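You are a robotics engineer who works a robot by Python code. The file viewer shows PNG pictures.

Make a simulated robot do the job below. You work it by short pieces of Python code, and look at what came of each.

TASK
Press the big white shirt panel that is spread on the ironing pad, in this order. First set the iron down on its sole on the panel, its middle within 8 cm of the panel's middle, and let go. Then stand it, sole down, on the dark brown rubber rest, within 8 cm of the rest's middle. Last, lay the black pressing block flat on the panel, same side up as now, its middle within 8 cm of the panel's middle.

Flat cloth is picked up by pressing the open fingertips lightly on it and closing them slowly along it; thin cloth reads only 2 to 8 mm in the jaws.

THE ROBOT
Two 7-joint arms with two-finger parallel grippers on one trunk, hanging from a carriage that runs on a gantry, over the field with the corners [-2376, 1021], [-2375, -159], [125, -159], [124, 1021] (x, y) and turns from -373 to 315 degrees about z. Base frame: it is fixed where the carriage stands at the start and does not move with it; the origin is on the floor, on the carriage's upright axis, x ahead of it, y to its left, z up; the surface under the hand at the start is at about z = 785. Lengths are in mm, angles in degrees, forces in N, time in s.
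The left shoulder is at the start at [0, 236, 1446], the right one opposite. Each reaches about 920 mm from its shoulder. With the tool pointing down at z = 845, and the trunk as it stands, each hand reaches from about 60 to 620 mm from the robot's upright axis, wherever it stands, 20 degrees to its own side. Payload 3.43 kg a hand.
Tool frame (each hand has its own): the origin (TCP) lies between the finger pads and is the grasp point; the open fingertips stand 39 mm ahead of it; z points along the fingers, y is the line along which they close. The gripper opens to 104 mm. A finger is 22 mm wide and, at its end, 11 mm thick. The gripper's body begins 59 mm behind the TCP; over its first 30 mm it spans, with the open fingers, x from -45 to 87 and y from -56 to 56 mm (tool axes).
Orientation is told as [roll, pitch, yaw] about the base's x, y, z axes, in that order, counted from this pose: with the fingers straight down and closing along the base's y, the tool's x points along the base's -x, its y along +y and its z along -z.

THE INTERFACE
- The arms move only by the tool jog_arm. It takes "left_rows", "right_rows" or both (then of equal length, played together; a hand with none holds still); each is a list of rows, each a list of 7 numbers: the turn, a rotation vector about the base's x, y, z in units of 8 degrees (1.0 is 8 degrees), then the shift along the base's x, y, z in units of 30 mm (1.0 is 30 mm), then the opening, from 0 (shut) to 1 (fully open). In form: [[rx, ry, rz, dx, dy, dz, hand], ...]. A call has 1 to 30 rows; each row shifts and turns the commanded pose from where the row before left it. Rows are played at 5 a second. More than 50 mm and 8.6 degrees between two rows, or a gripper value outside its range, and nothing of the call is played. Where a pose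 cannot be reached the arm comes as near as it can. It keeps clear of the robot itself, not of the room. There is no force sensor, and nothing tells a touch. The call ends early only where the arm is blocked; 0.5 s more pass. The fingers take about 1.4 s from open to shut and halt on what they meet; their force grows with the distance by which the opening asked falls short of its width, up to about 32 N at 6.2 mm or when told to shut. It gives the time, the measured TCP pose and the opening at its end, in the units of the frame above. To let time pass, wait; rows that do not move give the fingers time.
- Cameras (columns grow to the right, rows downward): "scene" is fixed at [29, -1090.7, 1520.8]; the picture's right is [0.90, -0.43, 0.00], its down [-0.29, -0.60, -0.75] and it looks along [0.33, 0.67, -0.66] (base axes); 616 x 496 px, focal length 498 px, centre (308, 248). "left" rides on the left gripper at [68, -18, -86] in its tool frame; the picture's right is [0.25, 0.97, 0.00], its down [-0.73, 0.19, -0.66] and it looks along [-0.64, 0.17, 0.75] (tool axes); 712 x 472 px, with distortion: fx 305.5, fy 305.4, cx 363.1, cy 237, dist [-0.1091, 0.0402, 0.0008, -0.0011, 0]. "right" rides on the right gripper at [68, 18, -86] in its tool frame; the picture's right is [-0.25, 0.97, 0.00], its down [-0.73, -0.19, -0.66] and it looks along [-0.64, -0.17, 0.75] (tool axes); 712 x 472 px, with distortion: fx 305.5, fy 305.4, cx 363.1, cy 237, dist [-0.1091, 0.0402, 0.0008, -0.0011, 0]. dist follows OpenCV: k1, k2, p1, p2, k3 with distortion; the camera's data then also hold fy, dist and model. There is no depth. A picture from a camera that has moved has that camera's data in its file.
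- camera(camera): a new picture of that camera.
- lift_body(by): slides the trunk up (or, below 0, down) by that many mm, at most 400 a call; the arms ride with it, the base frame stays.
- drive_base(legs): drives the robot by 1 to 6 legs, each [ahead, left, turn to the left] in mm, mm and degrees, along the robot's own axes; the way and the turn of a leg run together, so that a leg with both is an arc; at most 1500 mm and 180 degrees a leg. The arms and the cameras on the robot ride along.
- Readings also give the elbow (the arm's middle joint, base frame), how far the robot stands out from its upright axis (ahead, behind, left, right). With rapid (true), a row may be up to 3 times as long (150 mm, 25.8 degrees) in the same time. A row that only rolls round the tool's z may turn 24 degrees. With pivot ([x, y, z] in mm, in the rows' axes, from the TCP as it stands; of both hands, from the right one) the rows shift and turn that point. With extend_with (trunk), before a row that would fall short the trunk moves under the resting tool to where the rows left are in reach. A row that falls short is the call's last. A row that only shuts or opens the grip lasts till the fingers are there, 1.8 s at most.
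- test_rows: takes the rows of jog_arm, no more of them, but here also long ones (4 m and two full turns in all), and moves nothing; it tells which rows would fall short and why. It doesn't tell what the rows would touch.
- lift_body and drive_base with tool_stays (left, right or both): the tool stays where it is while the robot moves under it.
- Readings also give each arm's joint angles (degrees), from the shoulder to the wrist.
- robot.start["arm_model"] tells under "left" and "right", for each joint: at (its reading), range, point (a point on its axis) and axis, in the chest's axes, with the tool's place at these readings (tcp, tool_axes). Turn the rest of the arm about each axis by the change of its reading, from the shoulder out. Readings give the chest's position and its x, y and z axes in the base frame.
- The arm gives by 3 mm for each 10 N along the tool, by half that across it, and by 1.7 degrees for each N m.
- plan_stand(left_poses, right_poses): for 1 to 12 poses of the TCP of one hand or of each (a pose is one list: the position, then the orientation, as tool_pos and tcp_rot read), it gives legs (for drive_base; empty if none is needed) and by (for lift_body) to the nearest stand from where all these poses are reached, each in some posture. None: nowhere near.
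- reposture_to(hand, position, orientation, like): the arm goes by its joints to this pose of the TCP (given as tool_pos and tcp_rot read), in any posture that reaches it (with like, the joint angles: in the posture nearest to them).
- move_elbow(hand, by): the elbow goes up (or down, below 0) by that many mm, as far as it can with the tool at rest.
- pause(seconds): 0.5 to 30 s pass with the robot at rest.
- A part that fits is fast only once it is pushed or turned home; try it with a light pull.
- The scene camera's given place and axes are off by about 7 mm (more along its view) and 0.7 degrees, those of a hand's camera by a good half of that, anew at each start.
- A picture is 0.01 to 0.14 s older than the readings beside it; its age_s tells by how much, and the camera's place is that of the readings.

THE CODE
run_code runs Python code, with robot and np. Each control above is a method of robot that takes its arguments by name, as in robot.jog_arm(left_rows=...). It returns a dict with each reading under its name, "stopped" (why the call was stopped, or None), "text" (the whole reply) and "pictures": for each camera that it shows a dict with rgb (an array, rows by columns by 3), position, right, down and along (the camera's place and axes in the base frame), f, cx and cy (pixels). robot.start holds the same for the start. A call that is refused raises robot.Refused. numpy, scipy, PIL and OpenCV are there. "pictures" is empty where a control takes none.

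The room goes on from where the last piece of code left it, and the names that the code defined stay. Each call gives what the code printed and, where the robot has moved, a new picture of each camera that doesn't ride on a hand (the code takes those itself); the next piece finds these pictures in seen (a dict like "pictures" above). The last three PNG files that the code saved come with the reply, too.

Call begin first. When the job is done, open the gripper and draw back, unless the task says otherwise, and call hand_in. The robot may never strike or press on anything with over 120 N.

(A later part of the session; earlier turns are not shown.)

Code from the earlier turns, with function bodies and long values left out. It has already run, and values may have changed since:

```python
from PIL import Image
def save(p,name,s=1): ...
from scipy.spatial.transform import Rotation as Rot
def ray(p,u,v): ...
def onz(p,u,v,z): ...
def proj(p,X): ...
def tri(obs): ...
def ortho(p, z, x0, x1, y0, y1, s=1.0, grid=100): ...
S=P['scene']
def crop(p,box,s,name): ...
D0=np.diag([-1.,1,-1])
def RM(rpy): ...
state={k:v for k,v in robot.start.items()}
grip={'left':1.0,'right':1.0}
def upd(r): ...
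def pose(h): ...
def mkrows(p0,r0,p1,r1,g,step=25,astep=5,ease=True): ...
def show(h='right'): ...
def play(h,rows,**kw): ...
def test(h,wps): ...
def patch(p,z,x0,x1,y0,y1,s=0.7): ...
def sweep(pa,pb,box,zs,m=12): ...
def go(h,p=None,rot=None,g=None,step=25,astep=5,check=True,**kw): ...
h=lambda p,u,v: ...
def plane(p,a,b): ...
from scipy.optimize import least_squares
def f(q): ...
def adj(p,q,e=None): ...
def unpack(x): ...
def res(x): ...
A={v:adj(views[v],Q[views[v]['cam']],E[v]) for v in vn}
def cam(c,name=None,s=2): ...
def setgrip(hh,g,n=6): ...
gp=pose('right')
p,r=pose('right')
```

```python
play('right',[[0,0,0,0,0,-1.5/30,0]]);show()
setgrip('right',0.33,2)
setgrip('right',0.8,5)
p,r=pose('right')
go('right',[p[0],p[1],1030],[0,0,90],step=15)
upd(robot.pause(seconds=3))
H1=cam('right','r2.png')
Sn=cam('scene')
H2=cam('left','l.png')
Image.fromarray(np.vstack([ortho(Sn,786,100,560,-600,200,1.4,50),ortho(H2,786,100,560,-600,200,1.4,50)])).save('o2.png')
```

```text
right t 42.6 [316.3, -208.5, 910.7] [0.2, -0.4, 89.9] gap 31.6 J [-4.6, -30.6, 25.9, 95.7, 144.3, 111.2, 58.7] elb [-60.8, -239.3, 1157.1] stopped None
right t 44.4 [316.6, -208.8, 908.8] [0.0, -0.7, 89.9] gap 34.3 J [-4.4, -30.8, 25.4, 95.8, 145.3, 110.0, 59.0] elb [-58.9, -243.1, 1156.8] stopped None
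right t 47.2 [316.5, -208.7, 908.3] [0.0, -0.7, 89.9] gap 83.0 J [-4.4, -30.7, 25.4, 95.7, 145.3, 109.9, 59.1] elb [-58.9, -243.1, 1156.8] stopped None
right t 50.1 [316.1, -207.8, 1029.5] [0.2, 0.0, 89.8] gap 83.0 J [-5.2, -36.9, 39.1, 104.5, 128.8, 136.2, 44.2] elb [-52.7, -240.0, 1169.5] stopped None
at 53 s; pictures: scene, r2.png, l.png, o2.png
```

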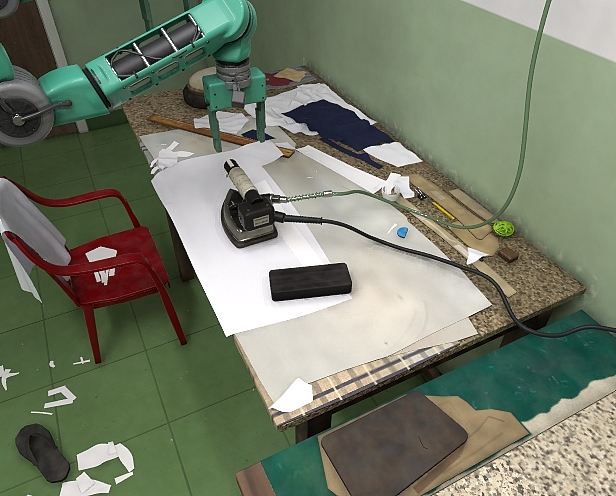

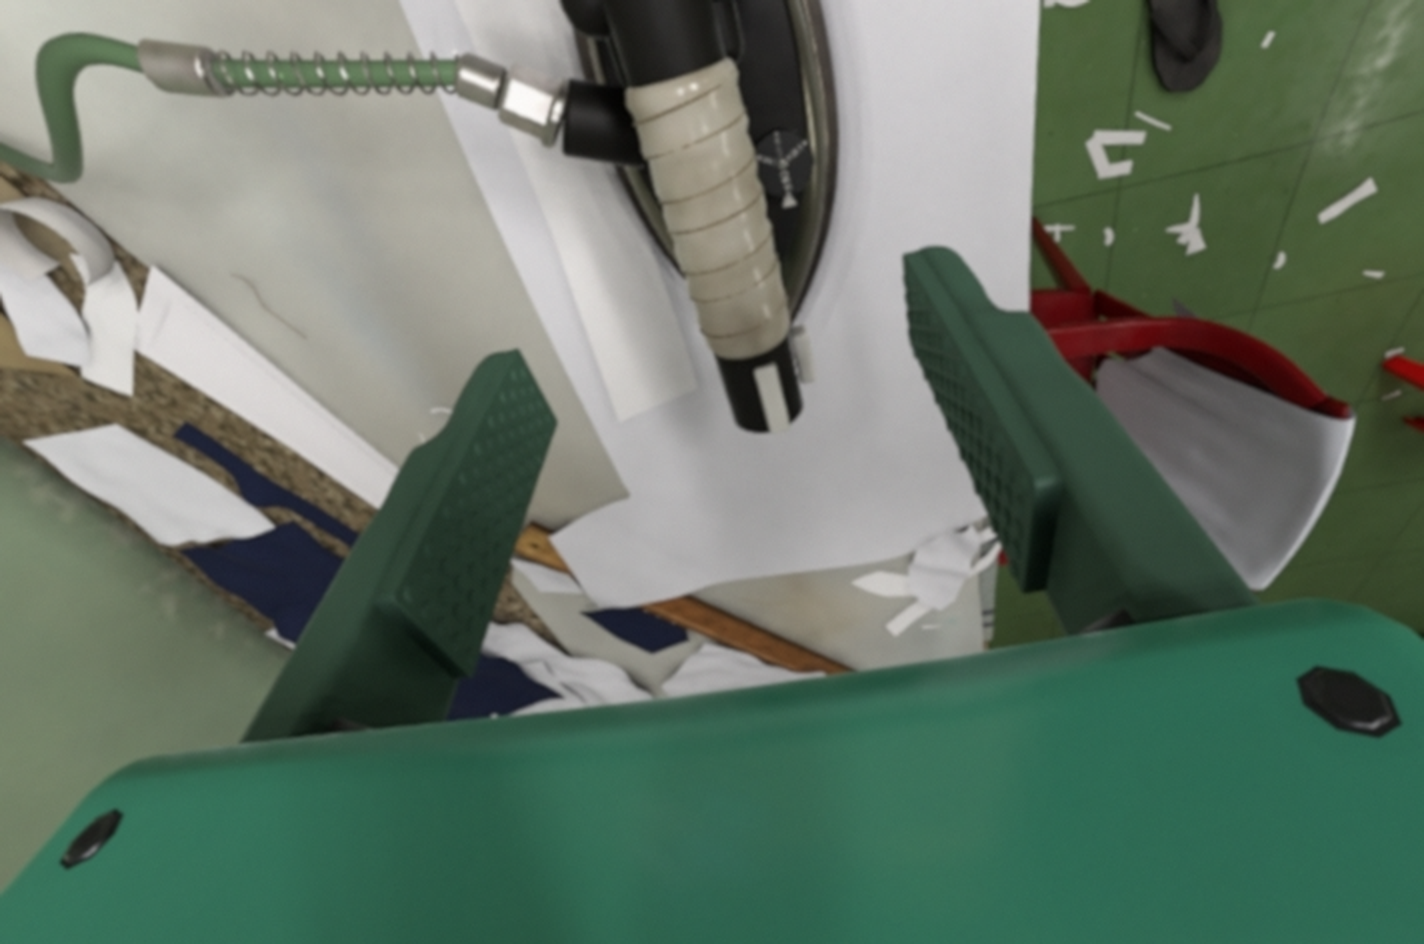

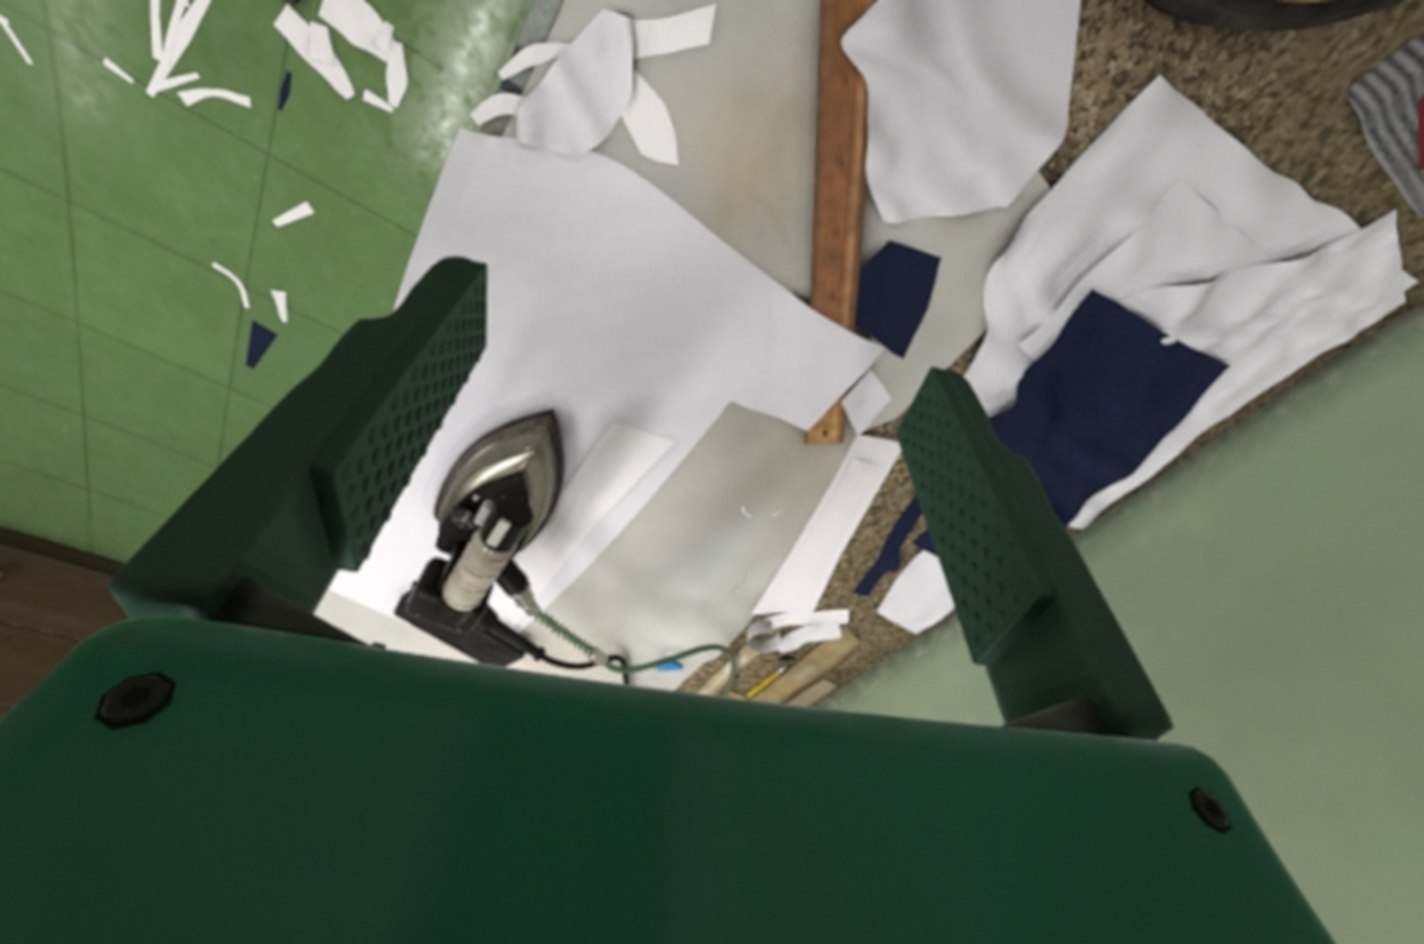

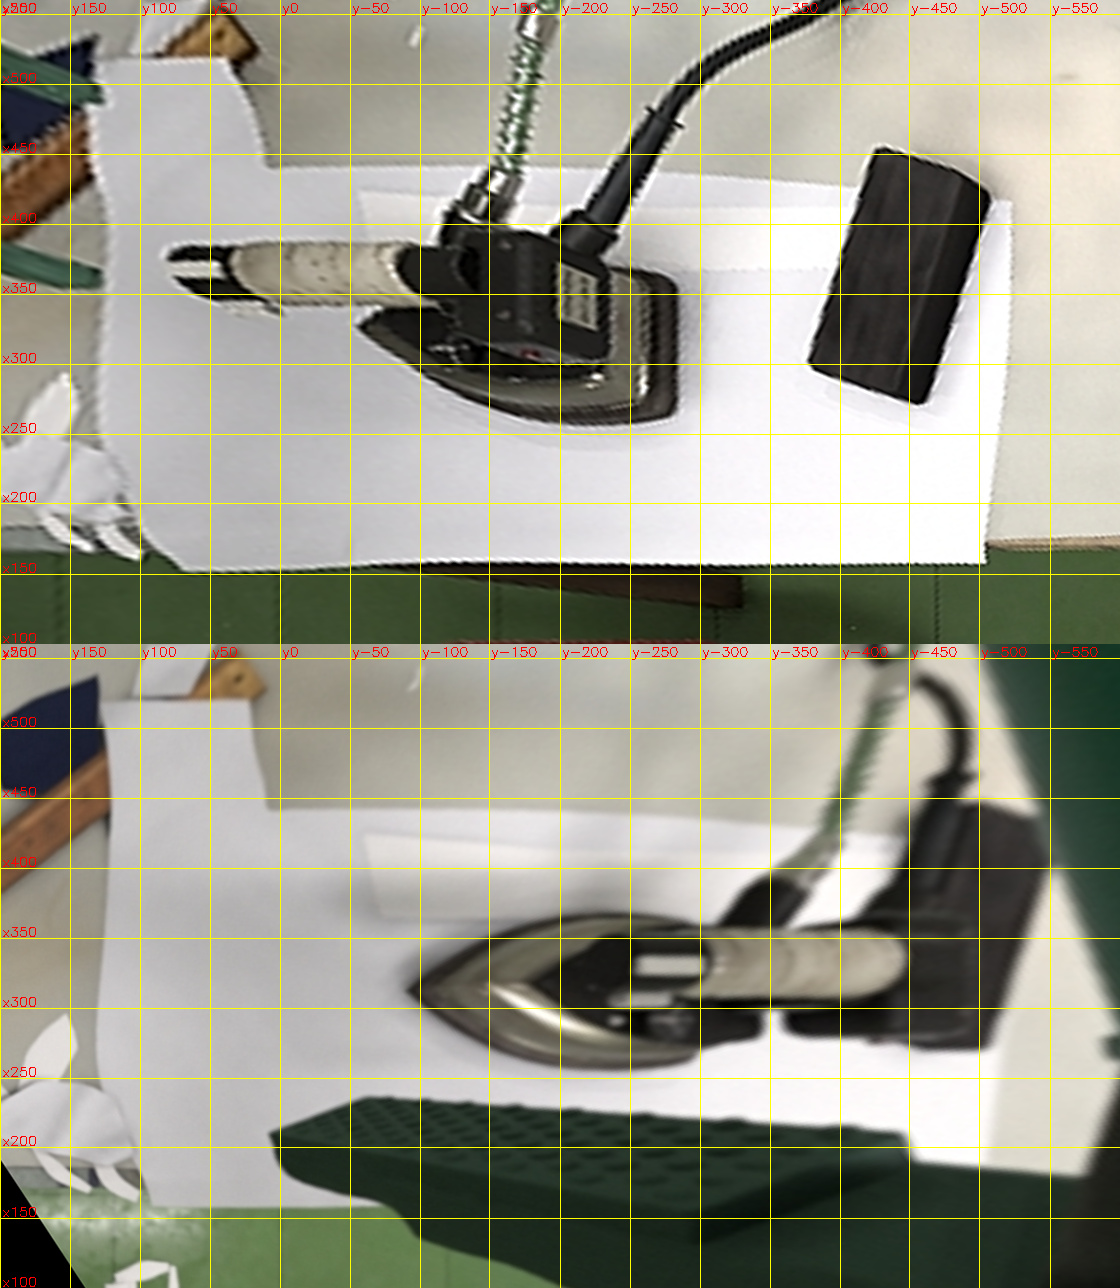

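```python
AM=robot.start['arm_model']['right']
def fk(q):
    R=np.eye(3);t=np.zeros(3)
    for a,pt,ax,qq in zip(AM['at'],AM['point'],AM['axis'],q):
        ax=np.array(ax)/np.linalg.norm(ax);Ri=Rot.from_rotvec(ax*np.radians(qq-a)).as_matrix();pt=np.array(pt)
        t=t+R@(pt-Ri@pt);R=R@Ri
    return R@np.array(AM['tcp'])+t,R@np.array(AM['tool_axes']).T
rng=np.array(AM['range'])
def ik(p,rot,base,q0):
    Rb=Rot.from_euler('z',base[3],degrees=True).as_matrix()
    pt=Rb.T@(np.array(p)-np.array(base[:3]));Rt=Rb.T@RM(rot).as_matrix()@D0
    def e(q):
        a,R=fk(q)
        return np.r_[a-pt,Rot.from_matrix(R@Rt.T).as_rotvec(degrees=True)*3,0.01*(q-q0),0.2*np.maximum(0,q-rng[:,1]+15),0.2*np.maximum(0,rng[:,0]+15-q)]
    s=least_squares(e,np.clip(q0,rng[:,0]+.1,rng[:,1]-.1),bounds=(rng[:,0],rng[:,1]))
    return s.x,np.linalg.norm(s.fun[:6])
q0=np.array(state['right_joint angles'])
print(fk(q0)[0]+state['chest position'],state['chest position'],state['robot x, y, heading'])
path=[([316,-208,1030],90),([316,-208,910],90),([316,-208,1000],90),([330,-400,1000],65),([330,-600,1000],30),([325,-795,1000],0),([325,-795,850],0)]
for base in [(75,-75,1245,0),(75,-140,1345,0),(75,-140,1395,0),(50,-140,1345,-25),(75,-140,1395,-25),(20,-140,1345,0)]:
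    q=q0.copy();print(base)
    for p,y in path:
        q,e=ik(p,[0,0,y],base,q);print('  ',p,y,q,round(e,1))
```

```text
[ 315.5 -206.3 1028.7] [-0.0, 0.9, 1461.0] [-1.2, 2.8, 0.4]
(75, -75, 1245, 0)
   [316, -208, 1030] 90 [-23.1 -66.   73.5 120.6 105.7 164.   38.8] 33.8
   [316, -208, 910] 90 [-23.1 -57.4  58.8 113.9 114.3 154.6  47.4] 0.2
   [316, -208, 1000] 90 [-23.1 -66.   73.3 116.9 105.7 164.   38.8] 20.8
   [330, -400, 1000] 65 [ 19.3 -66.   76.5 113.2 105.7 164.   21.4] 19.3
   [330, -600, 1000] 30 [ 48.6 -44.9  95.   70.  105.7 164.   27.1] 6.6
   [325, -795, 1000] 0 [ 62.7   6.6  76.   30.6 118.9 149.2  56.2] 0.0
   [325, -795, 850] 0 [ 62.7   2.5  59.2  37.8 137.  123.5  74.3] 0.0
(75, -140, 1345, 0)
   [316, -208, 1030] 90 [-34.9 -59.2  73.6 101.2 113.4 155.6  58.3] 0.2
   [316, -208, 910] 90 [-34.9 -51.   53.  100.  134.5 127.6  79.4] 0.0
   [316, -208, 1000] 90 [-34.9 -53.4  63.1 104.3 117.2 151.2  62.1] 0.1
   [330, -400, 1000] 65 [  5.4 -55.5  53.4 116.9 115.5 153.2  45.1] 0.1
   [330, -600, 1000] 30 [ 41.3 -47.3  70.1  90.3 118.9 149.1  47.6] 0.0
   [325, -795, 1000] 0 [ 59.2  -7.7  56.8  63.1 120.8 146.8  61.6] 0.0
   [325, -795, 850] 0 [ 59.2  -4.7  39.3  59.9 141.3 116.1  82.1] 0.0
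(75, -140, 1395, 0)
   [316, -208, 1030] 90 [-34.9 -48.6  54.4 107.3 118.9 149.1  63.8] 0.0
   [316, -208, 910] 90 [-34.9 -42.9  38.7 101.7 138.8 120.5  83.7] 0.0
   [316, -208, 1000] 90 [-34.9 -50.   53.8 104.4 127.  138.7  71.9] 0.0
   [330, -400, 1000] 65 [  5.4 -51.1  42.7 117.3 126.1 140.   55.7] 0.0
   [330, -600, 1000] 30 [ 41.3 -35.6  47.2  99.7 122.3 144.9  51. ] 0.0
   [325, -795, 1000] 0 [ 59.2  -1.7  37.6  73.6 125.2 141.1  66.1] 0.0
   [325, -795, 850] 0 [ 59.2   3.   22.3  64.5 144.9 109.2  85.7] 0.0
(50, -140, 1345, -25)
   [316, -208, 1030] 90 [-46.7 -39.3  81.6  71.7 117.2 151.1  49. ] 0.1
   [316, -208, 910] 90 [-46.7 -35.2  63.7  72.6 135.4 126.2  67.1] 0.0
   [316, -208, 1000] 90 [-46.7 -40.5  80.   70.4 124.5 142.1  56.2] 0.0
   [330, -400, 1000] 65 [-18.1 -43.3  80.   73.4 124.2 142.4  52.3] 0.0
   [330, -600, 1000] 30 [  8.  -22.8  73.1  59.6 124.5 142.   61.6] 0.0
   [325, -795, 1000] 0 [ 24.7  15.3  49.6  39.9 131.4 132.4  81.7] 0.0
   [325, -795, 850] 0 [ 24.7  19.9  31.5  35.7 146.7 105.4  97.1] 0.0
(75, -140, 1395, -25)
   [316, -208, 1030] 90 [-48.2 -34.7  59.5  88.4 118.9 149.1  52.1] 0.0
   [316, -208, 910] 90 [-48.2 -30.2  43.7  85.  138.  121.9  71.2] 0.0
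   [316, -208, 1000] 90 [-48.2 -36.   58.6  86.1 126.4 139.6  59.5] 0.0
   [330, -400, 1000] 65 [-17.6 -39.3  59.5  88.2 126.8 139.   54.3] 0.0
   [330, -600, 1000] 30 [  9.8 -21.4  55.5  74.3 126.9 138.9  62.1] 0.0
   [325, -795, 1000] 0 [ 26.6  13.4  38.2  51.3 133.5 129.2  81.9] 0.0
   [325, -795, 850] 0 [ 26.6  21.8  18.5  42.9 149.1 100.2  97.5] 0.0
(20, -140, 1345, 0)
   [316, -208, 1030] 90 [-29.6 -52.7  81.4  85.8 116.4 152.1  56. ] 0.1
   [316, -208, 910] 90 [-29.6 -46.6  62.7  85.  135.4 126.2  75. ] 0.0
   [316, -208, 1000] 90 [-29.6 -51.   75.8  86.7 122.2 145.1  61.7] 0.0
   [330, -400, 1000] 65 [  4.4 -52.   66.9  98.5 118.3 149.9  48.9] 0.0
   [330, -600, 1000] 30 [ 35.9 -37.3  70.2  80.2 119.  149.   53.1] 0.0
   [325, -795, 1000] 0 [ 54.    0.   53.6  56.9 123.6 143.3  69.6] 0.0
   [325, -795, 850] 0 [ 54.    3.   36.5  53.4 142.5 113.7  88.6] 0.0
at 53 s; pictures: none, as the robot has not moved
```

```python
go('left',[270,370,1130],[0,0,-70],step=35)
r=upd(robot.drive_base(legs=[[60,-138,0]],tool_stays='right'));print(r['text'])
r=upd(robot.lift_body(by=-65,tool_stays='right'));print(r['text'])
```

```text
left t 55.1 [267.5, 368.7, 1128.0] [0.1, 0.2, -70.3] gap 103.8 J [26.3, -57.8, 72.3, 99.8, 116.8, 151.4, 20.3] elb [-54.4, 208.6, 1220.2] stopped None
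t: 58.7
left_tool_pos: [328.2, 232.2, 1129.3]
left_tcp_rot: [0.1, 0.3, -70.2]
left_finger_gap: 103.8
left_joint angles: [26.2, -57.8, 72.3, 99.8, 116.8, 151.4, 20.4]
left_elbow: [5.2, 68.5, 1223.4]
right_tool_pos: [315.6, -207.6, 1029.7]
right_tcp_rot: [0.2, 0.0, 89.8]
right_finger_gap: 83.0
right_joint angles: [-32.9, -35.8, 33.6, 110.5, 126.7, 139.2, 69.8]
right_elbow: [6.1, -406.0, 1161.6]
trunk travel left (down, up): [-469.0, 171.0]
robot x, y, heading: [61.0, -139.7, 0.0]
stands out: [334.0, 210.0, 453.0, 371.0]
chest position: [59.4, -136.7, 1456.0]
chest axes: [[1.0, 0.0, -0.0002], [0.0, 1.0, 0.0001], [0.0002, -0.0001, 1.0]]
t: 61.6
left_tool_pos: [328.5, 230.2, 1066.7]
left_tcp_rot: [0.1, 0.3, -70.2]
left_finger_gap: 103.8
left_joint angles: [26.2, -53.9, 65.6, 102.2, 117.6, 150.5, 21.3]
left_elbow: [3.7, 68.1, 1163.3]
right_tool_pos: [316.5, -207.5, 1030.0]
right_tcp_rot: [0.2, 0.0, 89.8]
right_finger_gap: 83.0
right_joint angles: [-32.9, -36.7, 39.4, 112.2, 114.7, 154.3, 57.7]
right_elbow: [18.0, -400.1, 1120.7]
right hand out of reach, approached as far as the arm can: row 1
trunk travel left (down, up): [-422.0, 218.0]
robot x, y, heading: [61.0, -139.8, 0.0]
stands out: [334.0, 206.0, 453.0, 372.0]
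chest position: [60.7, -137.7, 1409.1]
chest axes: [[1.0, 0.0, 0.0], [0.0, 1.0, 0.0], [0.0, 0.0, 1.0]]
at 62 s; pictures: scene
```

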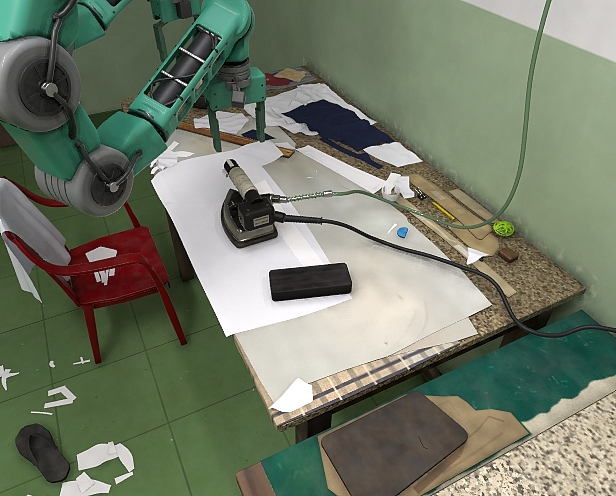

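```python
test('right',[([316,-208,910],[0,0,90]),([316,-208,990],[0,0,90]),([325,-400,990],[0,0,65]),([325,-600,990],[0,0,25]),([320,-797,980],[0,0,0]),([320,-797,850],[0,0,0])])
go('right',[316,-208,926],[0,0,90],step=15)
b2=cam('right','r2.png')
print('dial',onz(b2,*np.array([815,260])/2,849.7))
Image.fromarray(ortho(b2,897,250,390,-300,-130,5,10)).save('o1.png')
```

```text
11 every row is in reach
right t 63.9 [314.2, -208.4, 926.4] [0.2, 0.1, 89.8] gap 83.0 J [-33.0, -30.0, 20.2, 111.1, 135.0, 127.1, 78.1] elb [0.7, -415.6, 1100.9] stopped None
dial [ 286.2 -203.4  849.7]
at 64 s; pictures: scene, r2.png, o1.png
```

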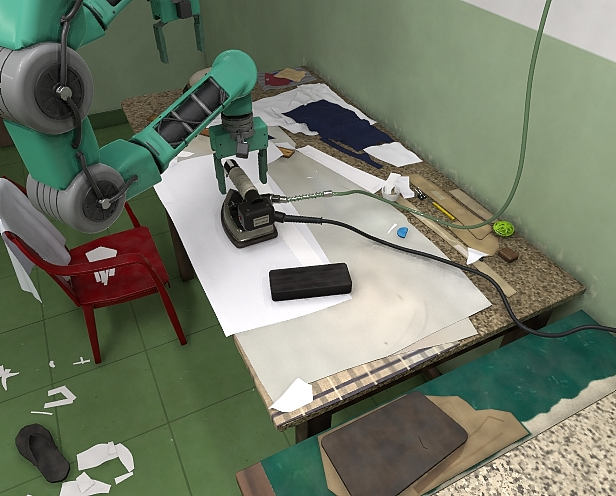

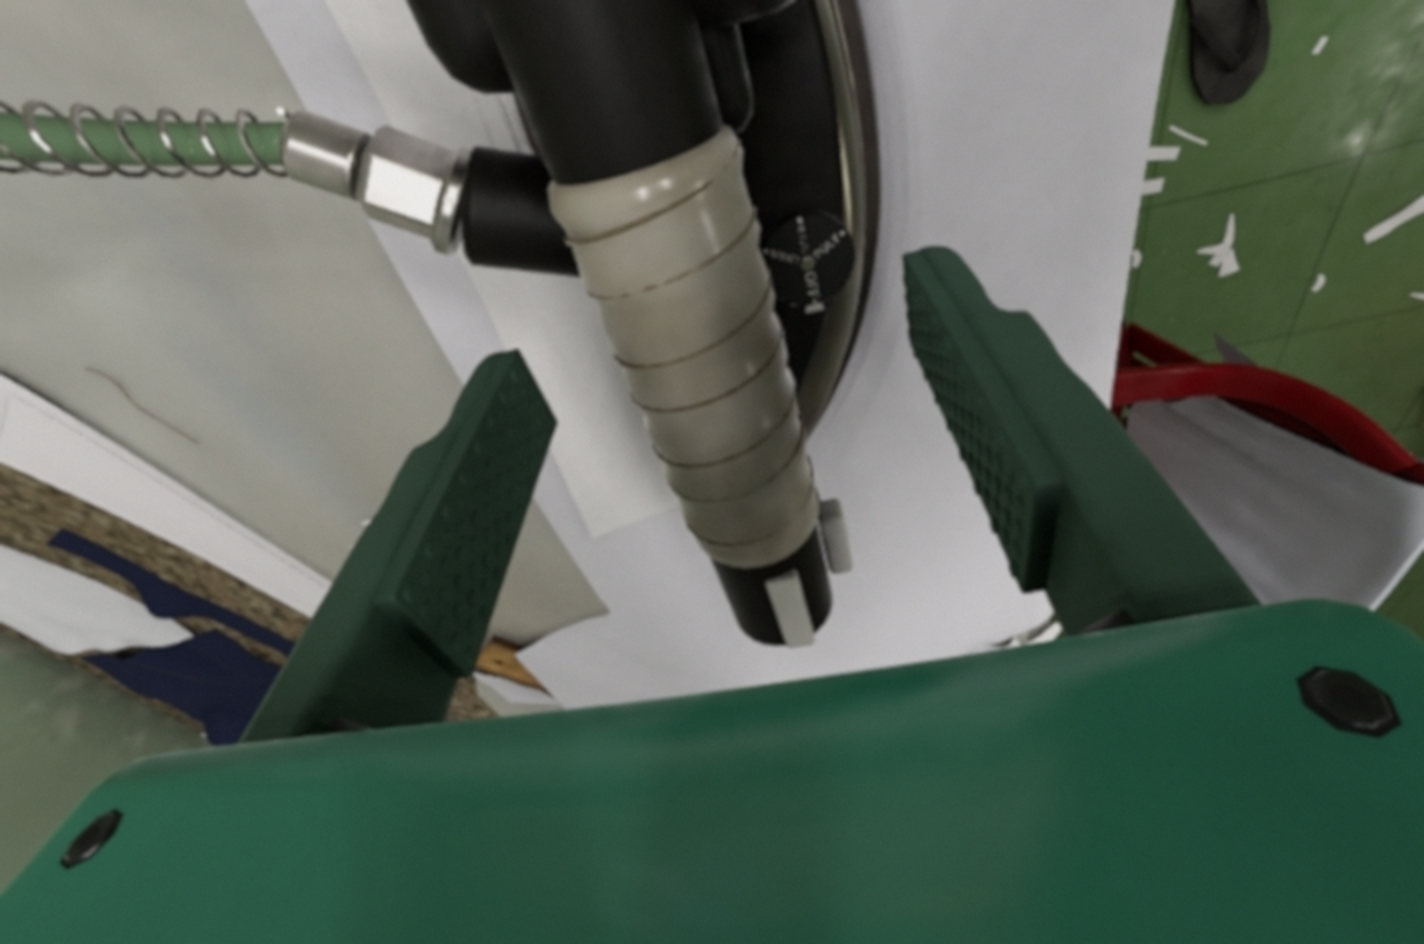

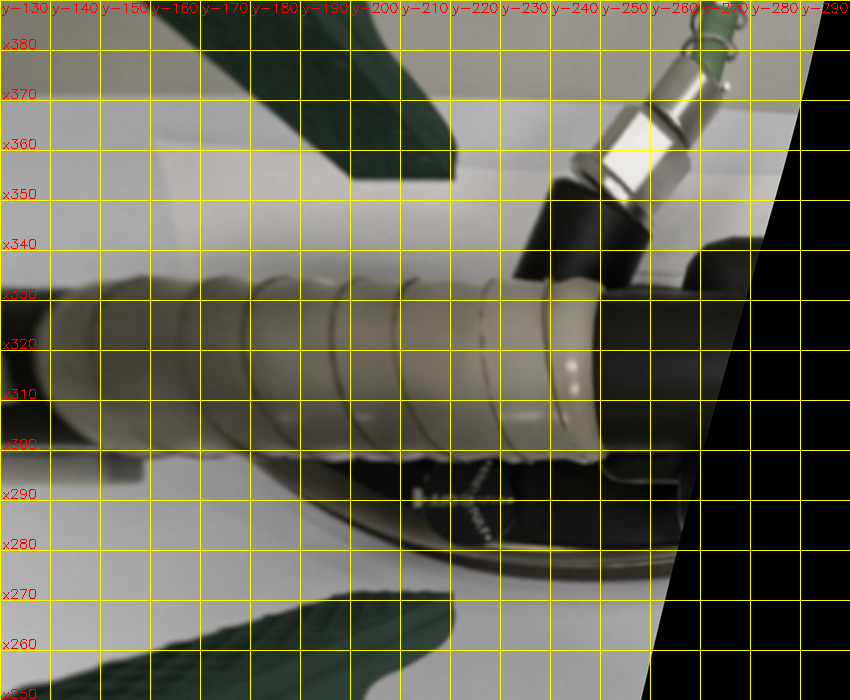

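```python
go('right',[315.5,-207.5,911],[0,0,89.6],step=6)
setgrip('right',0.4,3)
setgrip('right',0.0,5)
gp2=pose('right')
go('right',gp2[0]+[0,0,25],gp2[1],step=5)
go('right',gp2[0]+[0,0,80],gp2[1],step=9)
G5=cam('right','r2.png')
```

```text
right t 65.3 [316.9, -206.8, 909.5] [0.2, 0.1, 89.8] gap 83.0 J [-32.8, -29.0, 18.7, 109.6, 137.1, 123.6, 80.1] elb [3.3, -412.6, 1101.3] stopped None
right t 67.3 [316.3, -206.0, 909.8] [-0.1, -0.2, 89.8] gap 41.4 J [-33.0, -29.3, 18.5, 109.9, 137.5, 122.9, 80.6] elb [-1.6, -412.9, 1100.7] stopped None
right t 69.7 [316.5, -206.7, 911.2] [0.0, -0.2, 89.7] gap 31.6 J [-33.0, -29.2, 18.5, 109.8, 137.4, 123.0, 80.6] elb [1.8, -411.8, 1102.4] stopped None
right t 71.7 [315.9, -207.3, 935.8] [0.1, -0.3, 89.5] gap 31.6 J [-32.7, -30.5, 21.1, 112.1, 134.1, 128.6, 77.1] elb [1.6, -413.1, 1104.0] stopped None
right t 75.0 [319.7, -206.2, 991.1] [0.0, -0.2, 89.8] gap 31.6 J [-32.8, -32.3, 28.9, 113.9, 124.0, 142.8, 66.9] elb [10.9, -404.7, 1110.3] stopped None
at 75 s; pictures: scene, r2.png
```

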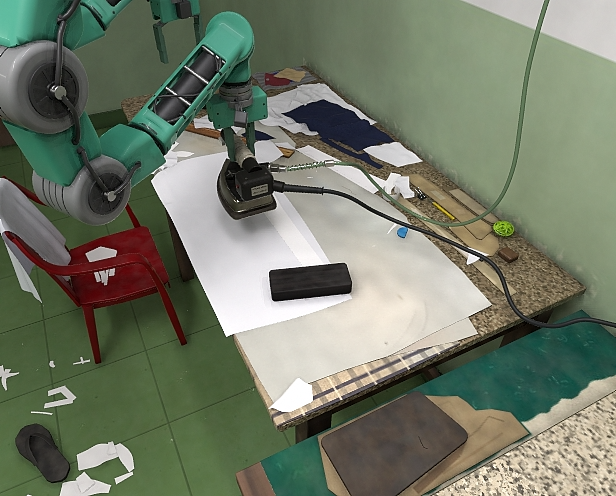

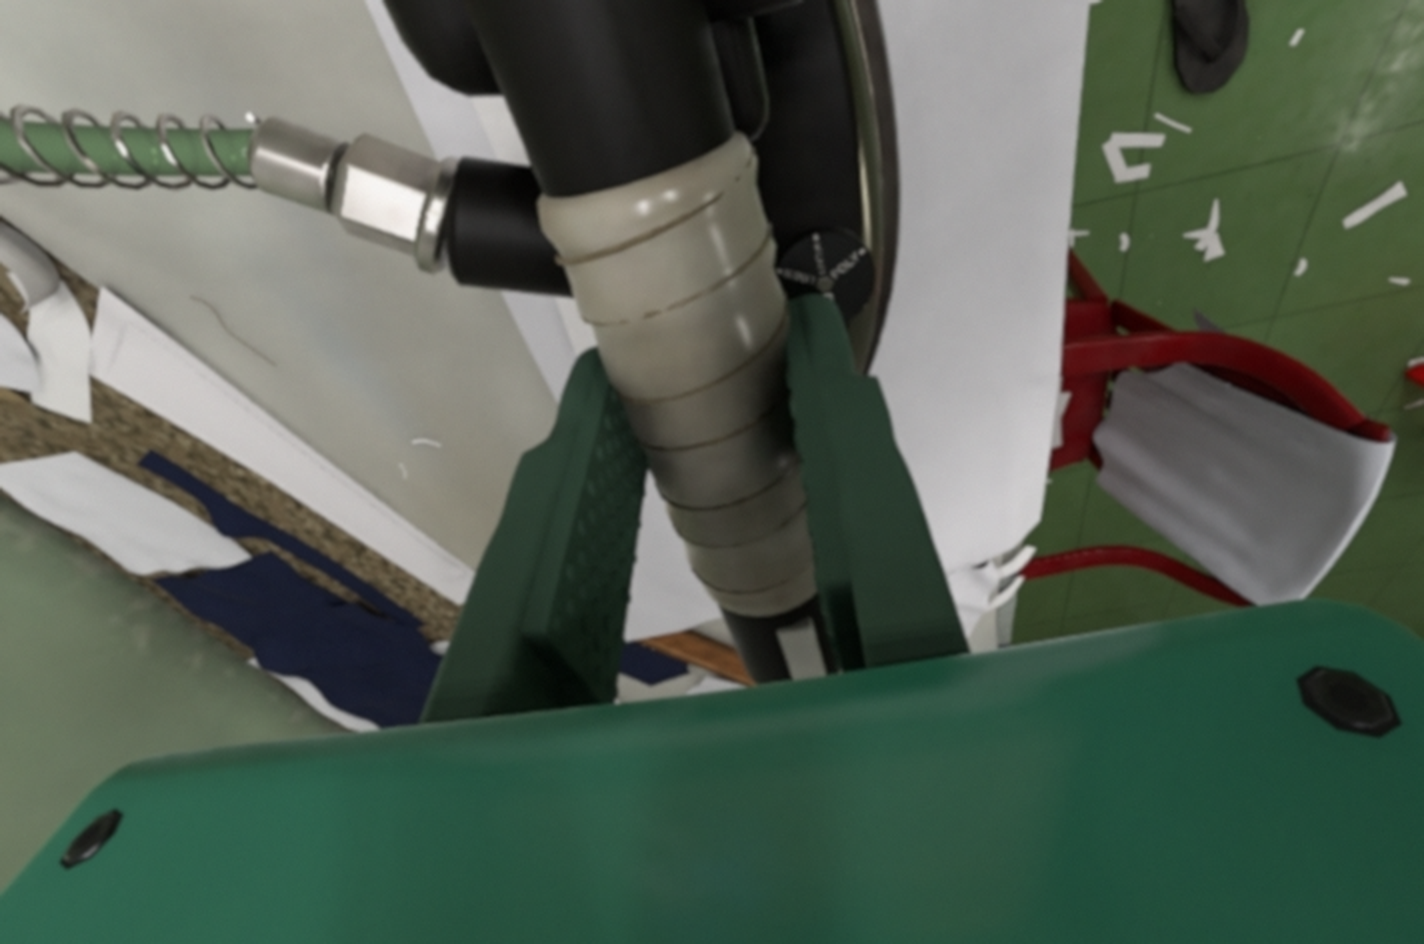

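```python
go('right',[330,-280,1005],[0,-0.2,90],step=12)
go('right',[345,-450,1005],[0,-0.2,82],step=14,astep=2.5)
save(cam('scene'),'s1.png',2)
go('right',[340,-600,1000],[0,0,55],step=14,astep=2.5)
save(cam('scene'),'s2.png',2)
G6=cam('right','r2.png')
```

```text
right t 77.5 [327.4, -278.7, 1005.2] [0.0, -0.3, 89.9] gap 31.6 J [-19.2, -38.5, 32.2, 117.6, 122.9, 144.3, 52.0] elb [-18.0, -400.4, 1119.6] stopped None
right t 82.0 [344.9, -449.2, 1004.7] [-0.4, 0.3, 82.2] gap 31.6 J [15.0, -38.9, 36.6, 113.2, 123.4, 143.2, 26.3] elb [-6.3, -357.1, 1119.0] stopped None
right t 86.1 [342.0, -600.5, 1001.7] [0.4, -0.2, 55.1] gap 31.6 J [39.1, -25.5, 37.4, 99.7, 121.5, 146.1, 27.2] elb [61.1, -374.3, 1116.5] stopped None
at 87 s; pictures: scene, s1.png, s2.png, r2.png
```

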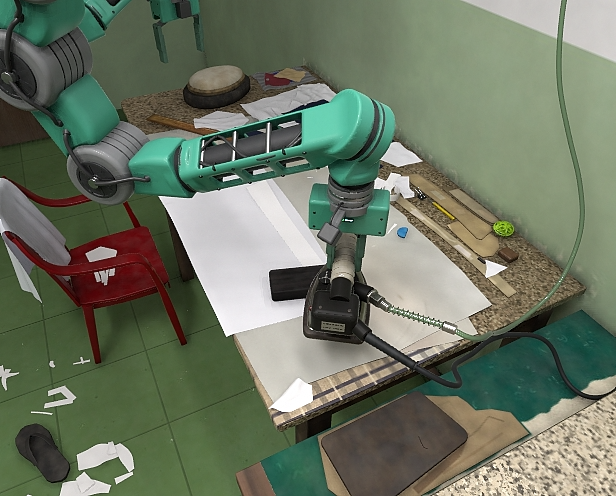

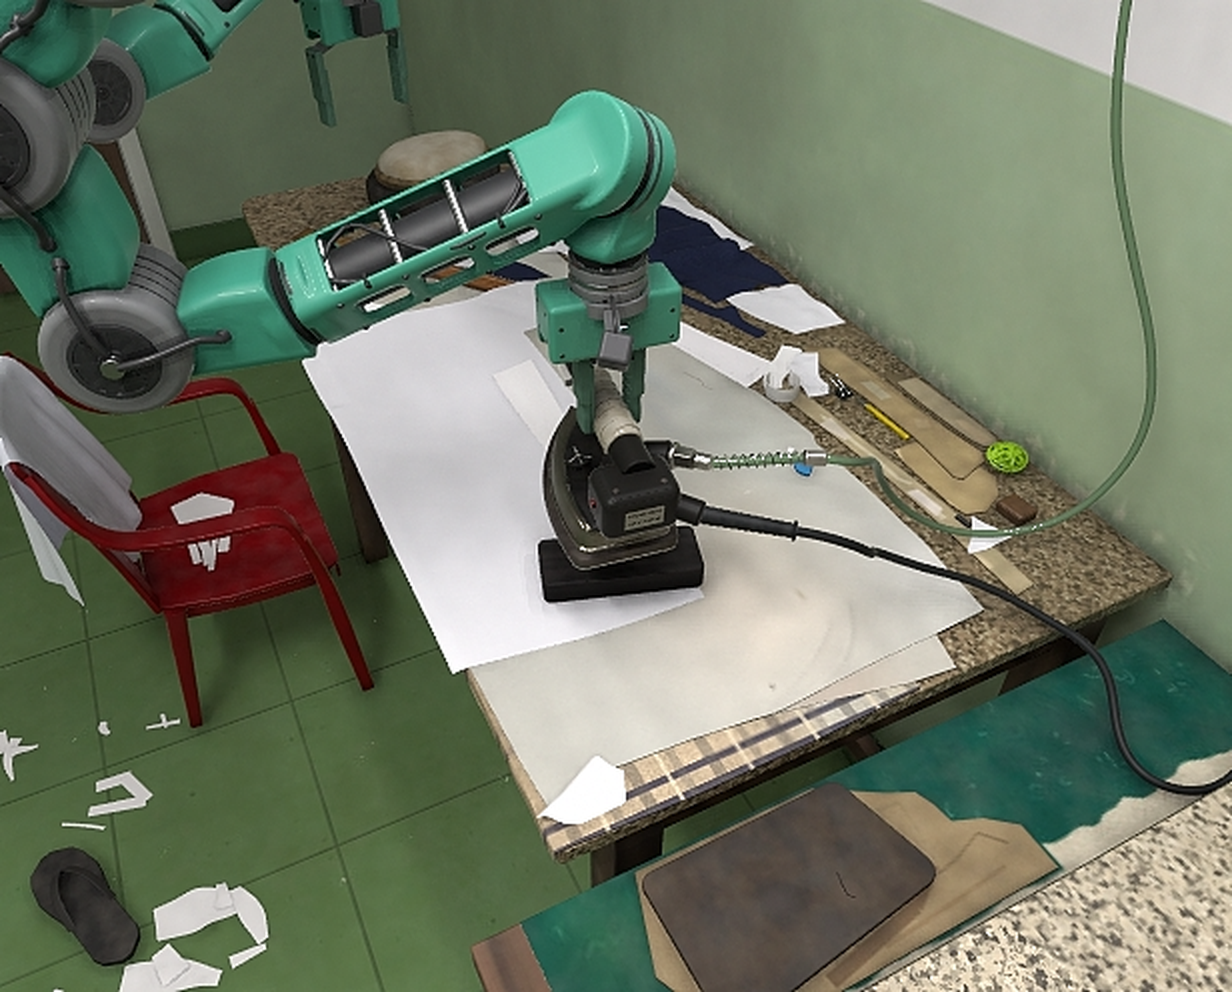

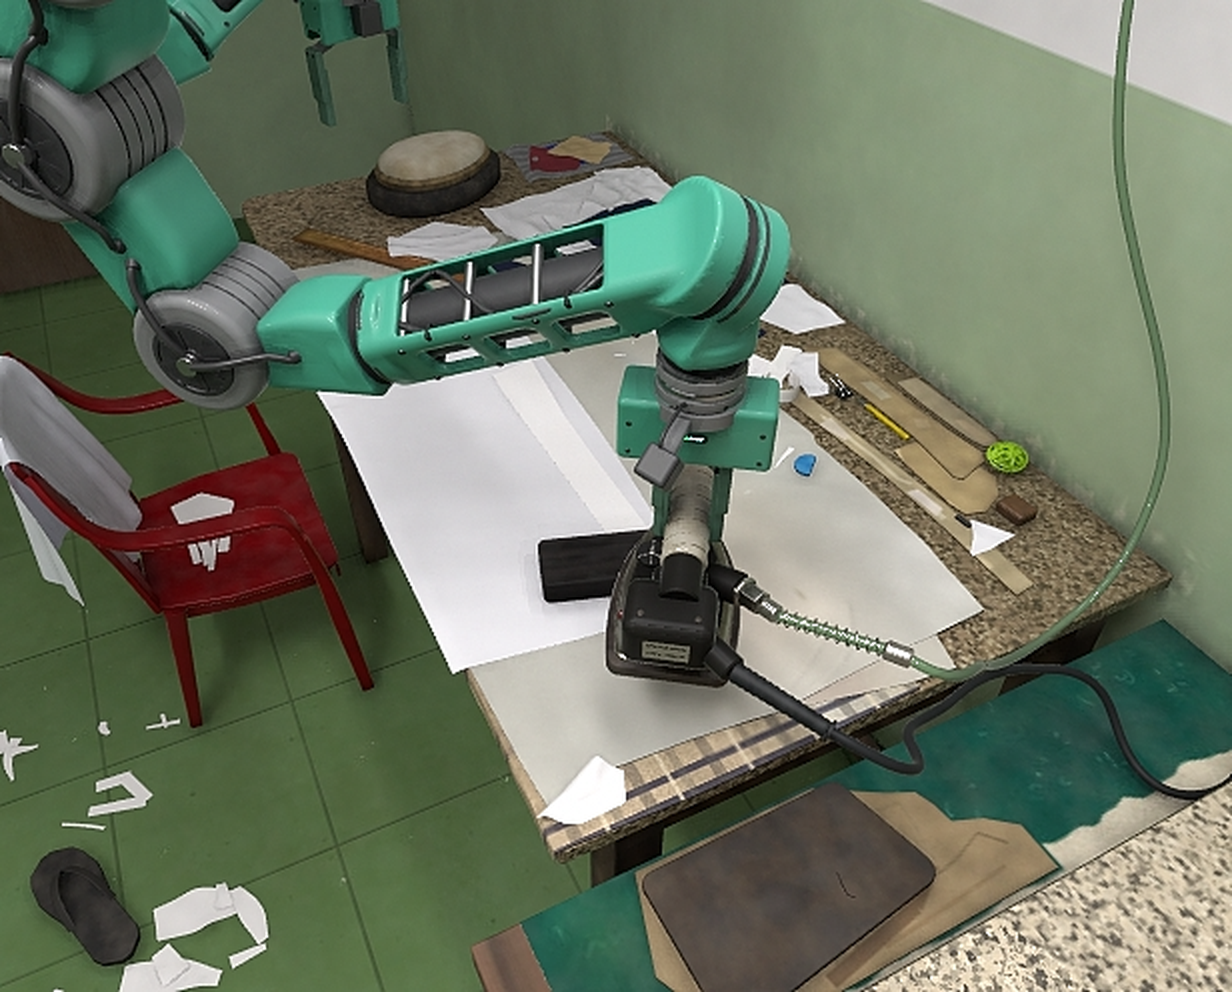

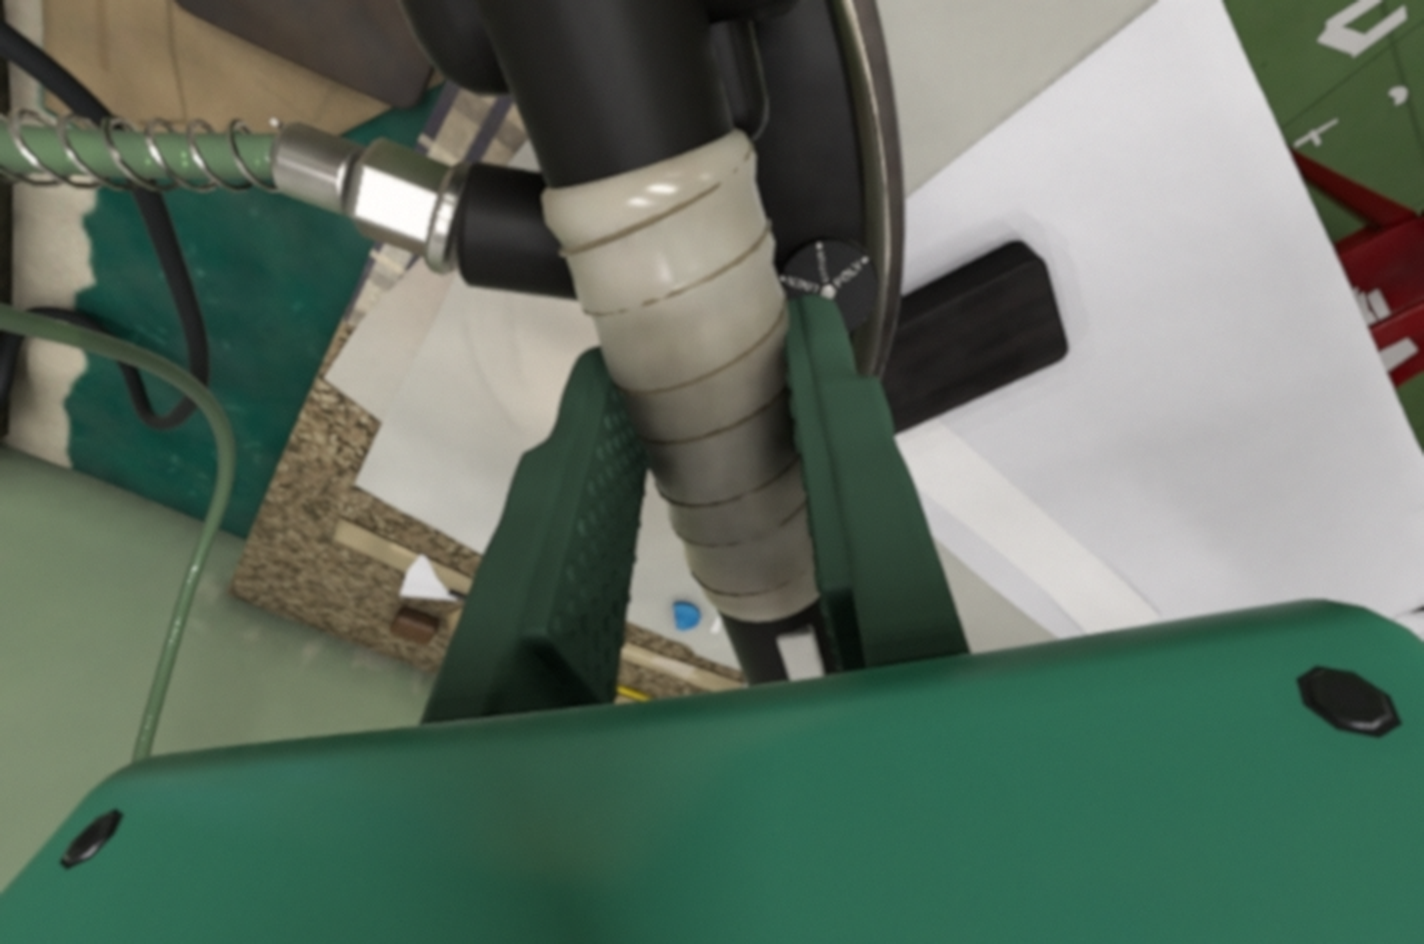

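```python
Sn=cam('scene')
box=(620,820,-660,-440)
ims=[ortho(p,792,*box,3,20) for p in (A['S'],Sn)]
ims2=[ortho(p,792,*box,3,20) for p in (A['R2'],G6)]
Image.fromarray(np.vstack([np.hstack(ims),np.hstack(ims2)])).save('o1.png')
a_=Image.fromarray(S['rgb']).crop((440,215,540,305)).resize((800,720),Image.BICUBIC)
b_=Image.fromarray(Sn['rgb']).crop((440,215,540,305)).resize((800,720),Image.BICUBIC)
Image.fromarray(np.hstack([a_,b_])).save('c1.png')
```

```text
at 87 s; pictures: o1.png, c1.png
```

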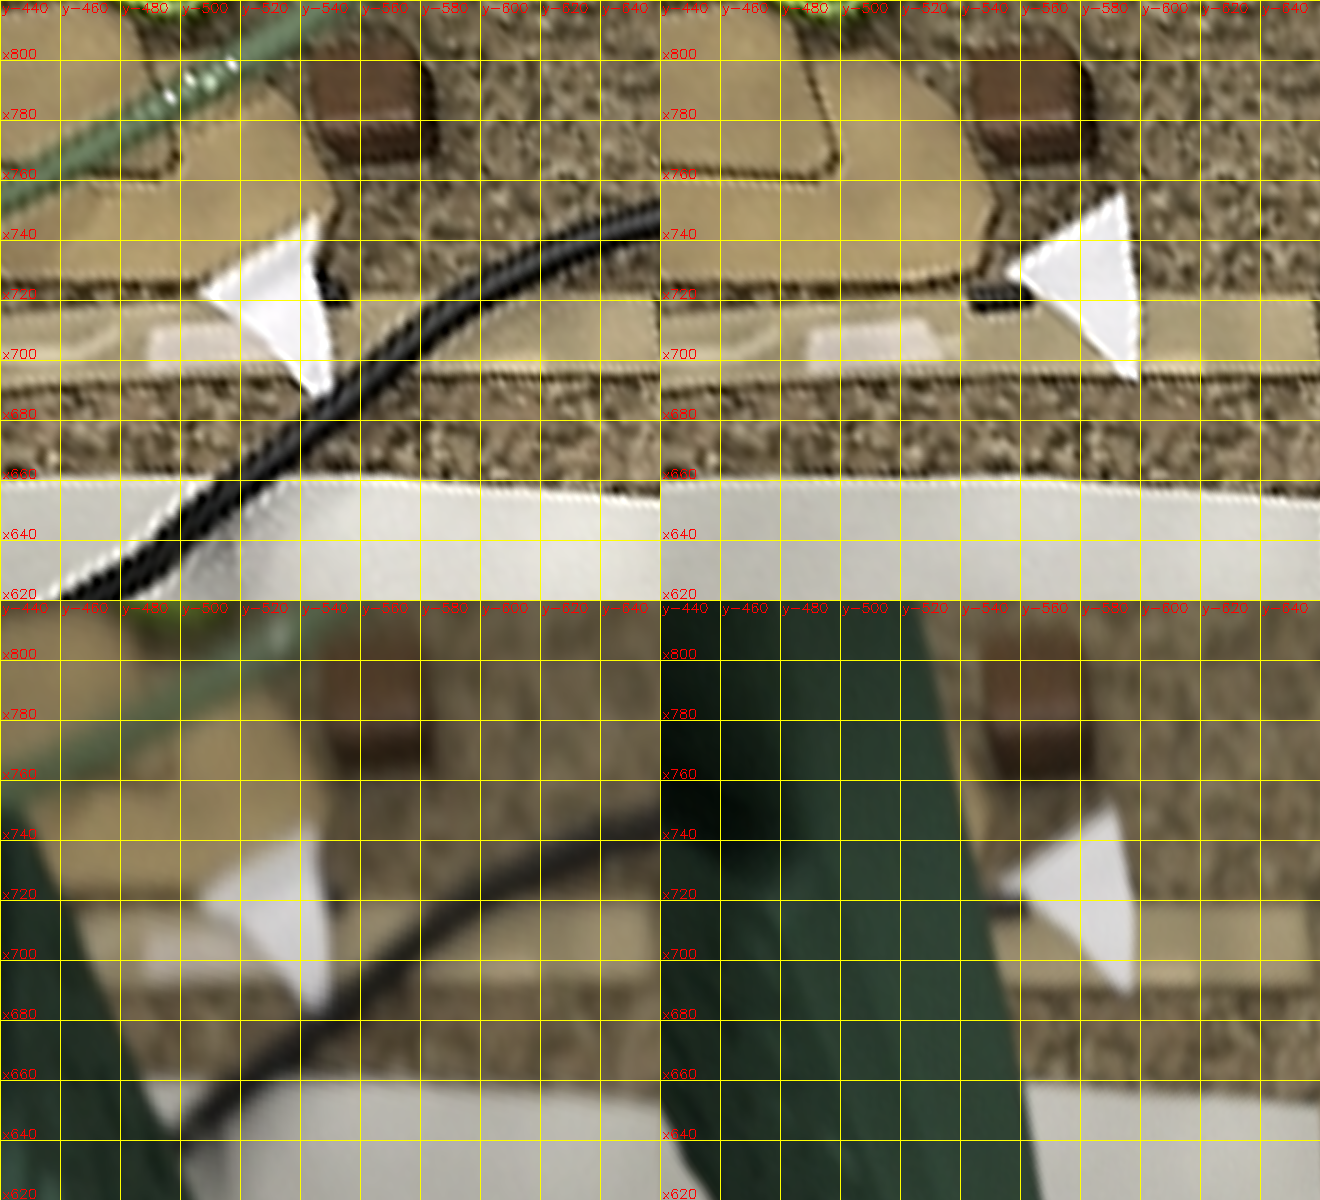

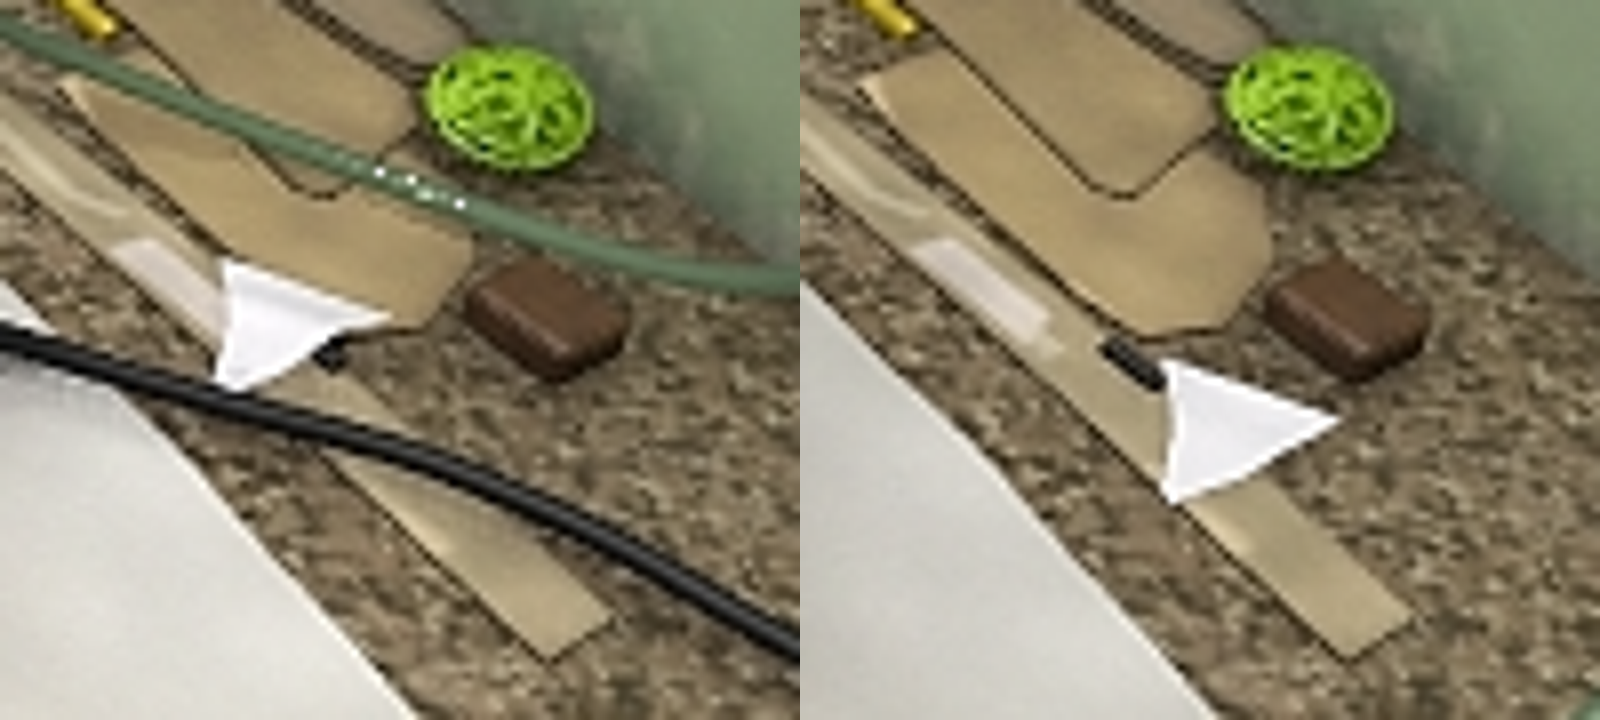

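```python
for nm,obs in dict(c1=[h(A['R1'],618,458),h(A['R2'],672,389),h(A['R0'],275,489),h(A['S'],934,877)],c2=[h(A['R1'],431,315),h(A['R2'],539,166)],c3=[h(A['R1'],531,222),h(A['R2'],708,101),h(A['S'],643,880)],scr=[h(A['R2'],664,314),h(A['S'],843,887)]).items(): print(nm,tri(obs))
Image.fromarray(np.hstack([ortho(p,735,180,520,-930,-680,2.5,20) for p in (A['R2'],Sn)])).save('o1.png')
go('right',[330,-720,990],[0,0,25],step=14,astep=2.5)
go('right',[322,-797,965],[0,0,1],step=12,astep=2.5)
G7=cam('right','r2.png')
save(cam('scene'),'s2.png',2)
```

```text
c1 (array([ 463.5, -838.5,  729.5]), [2.6, 4.0, 1.6, 3.7])
c2 (array([ 244.4, -867.7,  733.5]), [1.3, 1.3])
c3 (array([ 238.1, -735.5,  732. ]), [0.9, 1.6, 0.7])
scr (array([ 384.8, -815.8,  735. ]), [1.5, 1.5])
right t 91.1 [328.6, -721.5, 988.2] [-0.4, 0.0, 25.0] gap 31.6 J [52.4, -8.0, 29.8, 88.0, 125.2, 140.9, 47.9] elb [104.9, -431.9, 1117.4] stopped None
right t 94.2 [319.6, -795.7, 964.4] [0.4, -0.1, 1.0] gap 31.6 J [58.4, 6.2, 21.2, 77.3, 131.6, 132.5, 71.9] elb [126.4, -478.8, 1124.7] stopped None
at 94 s; pictures: scene, o1.png, r2.png, s2.png
```

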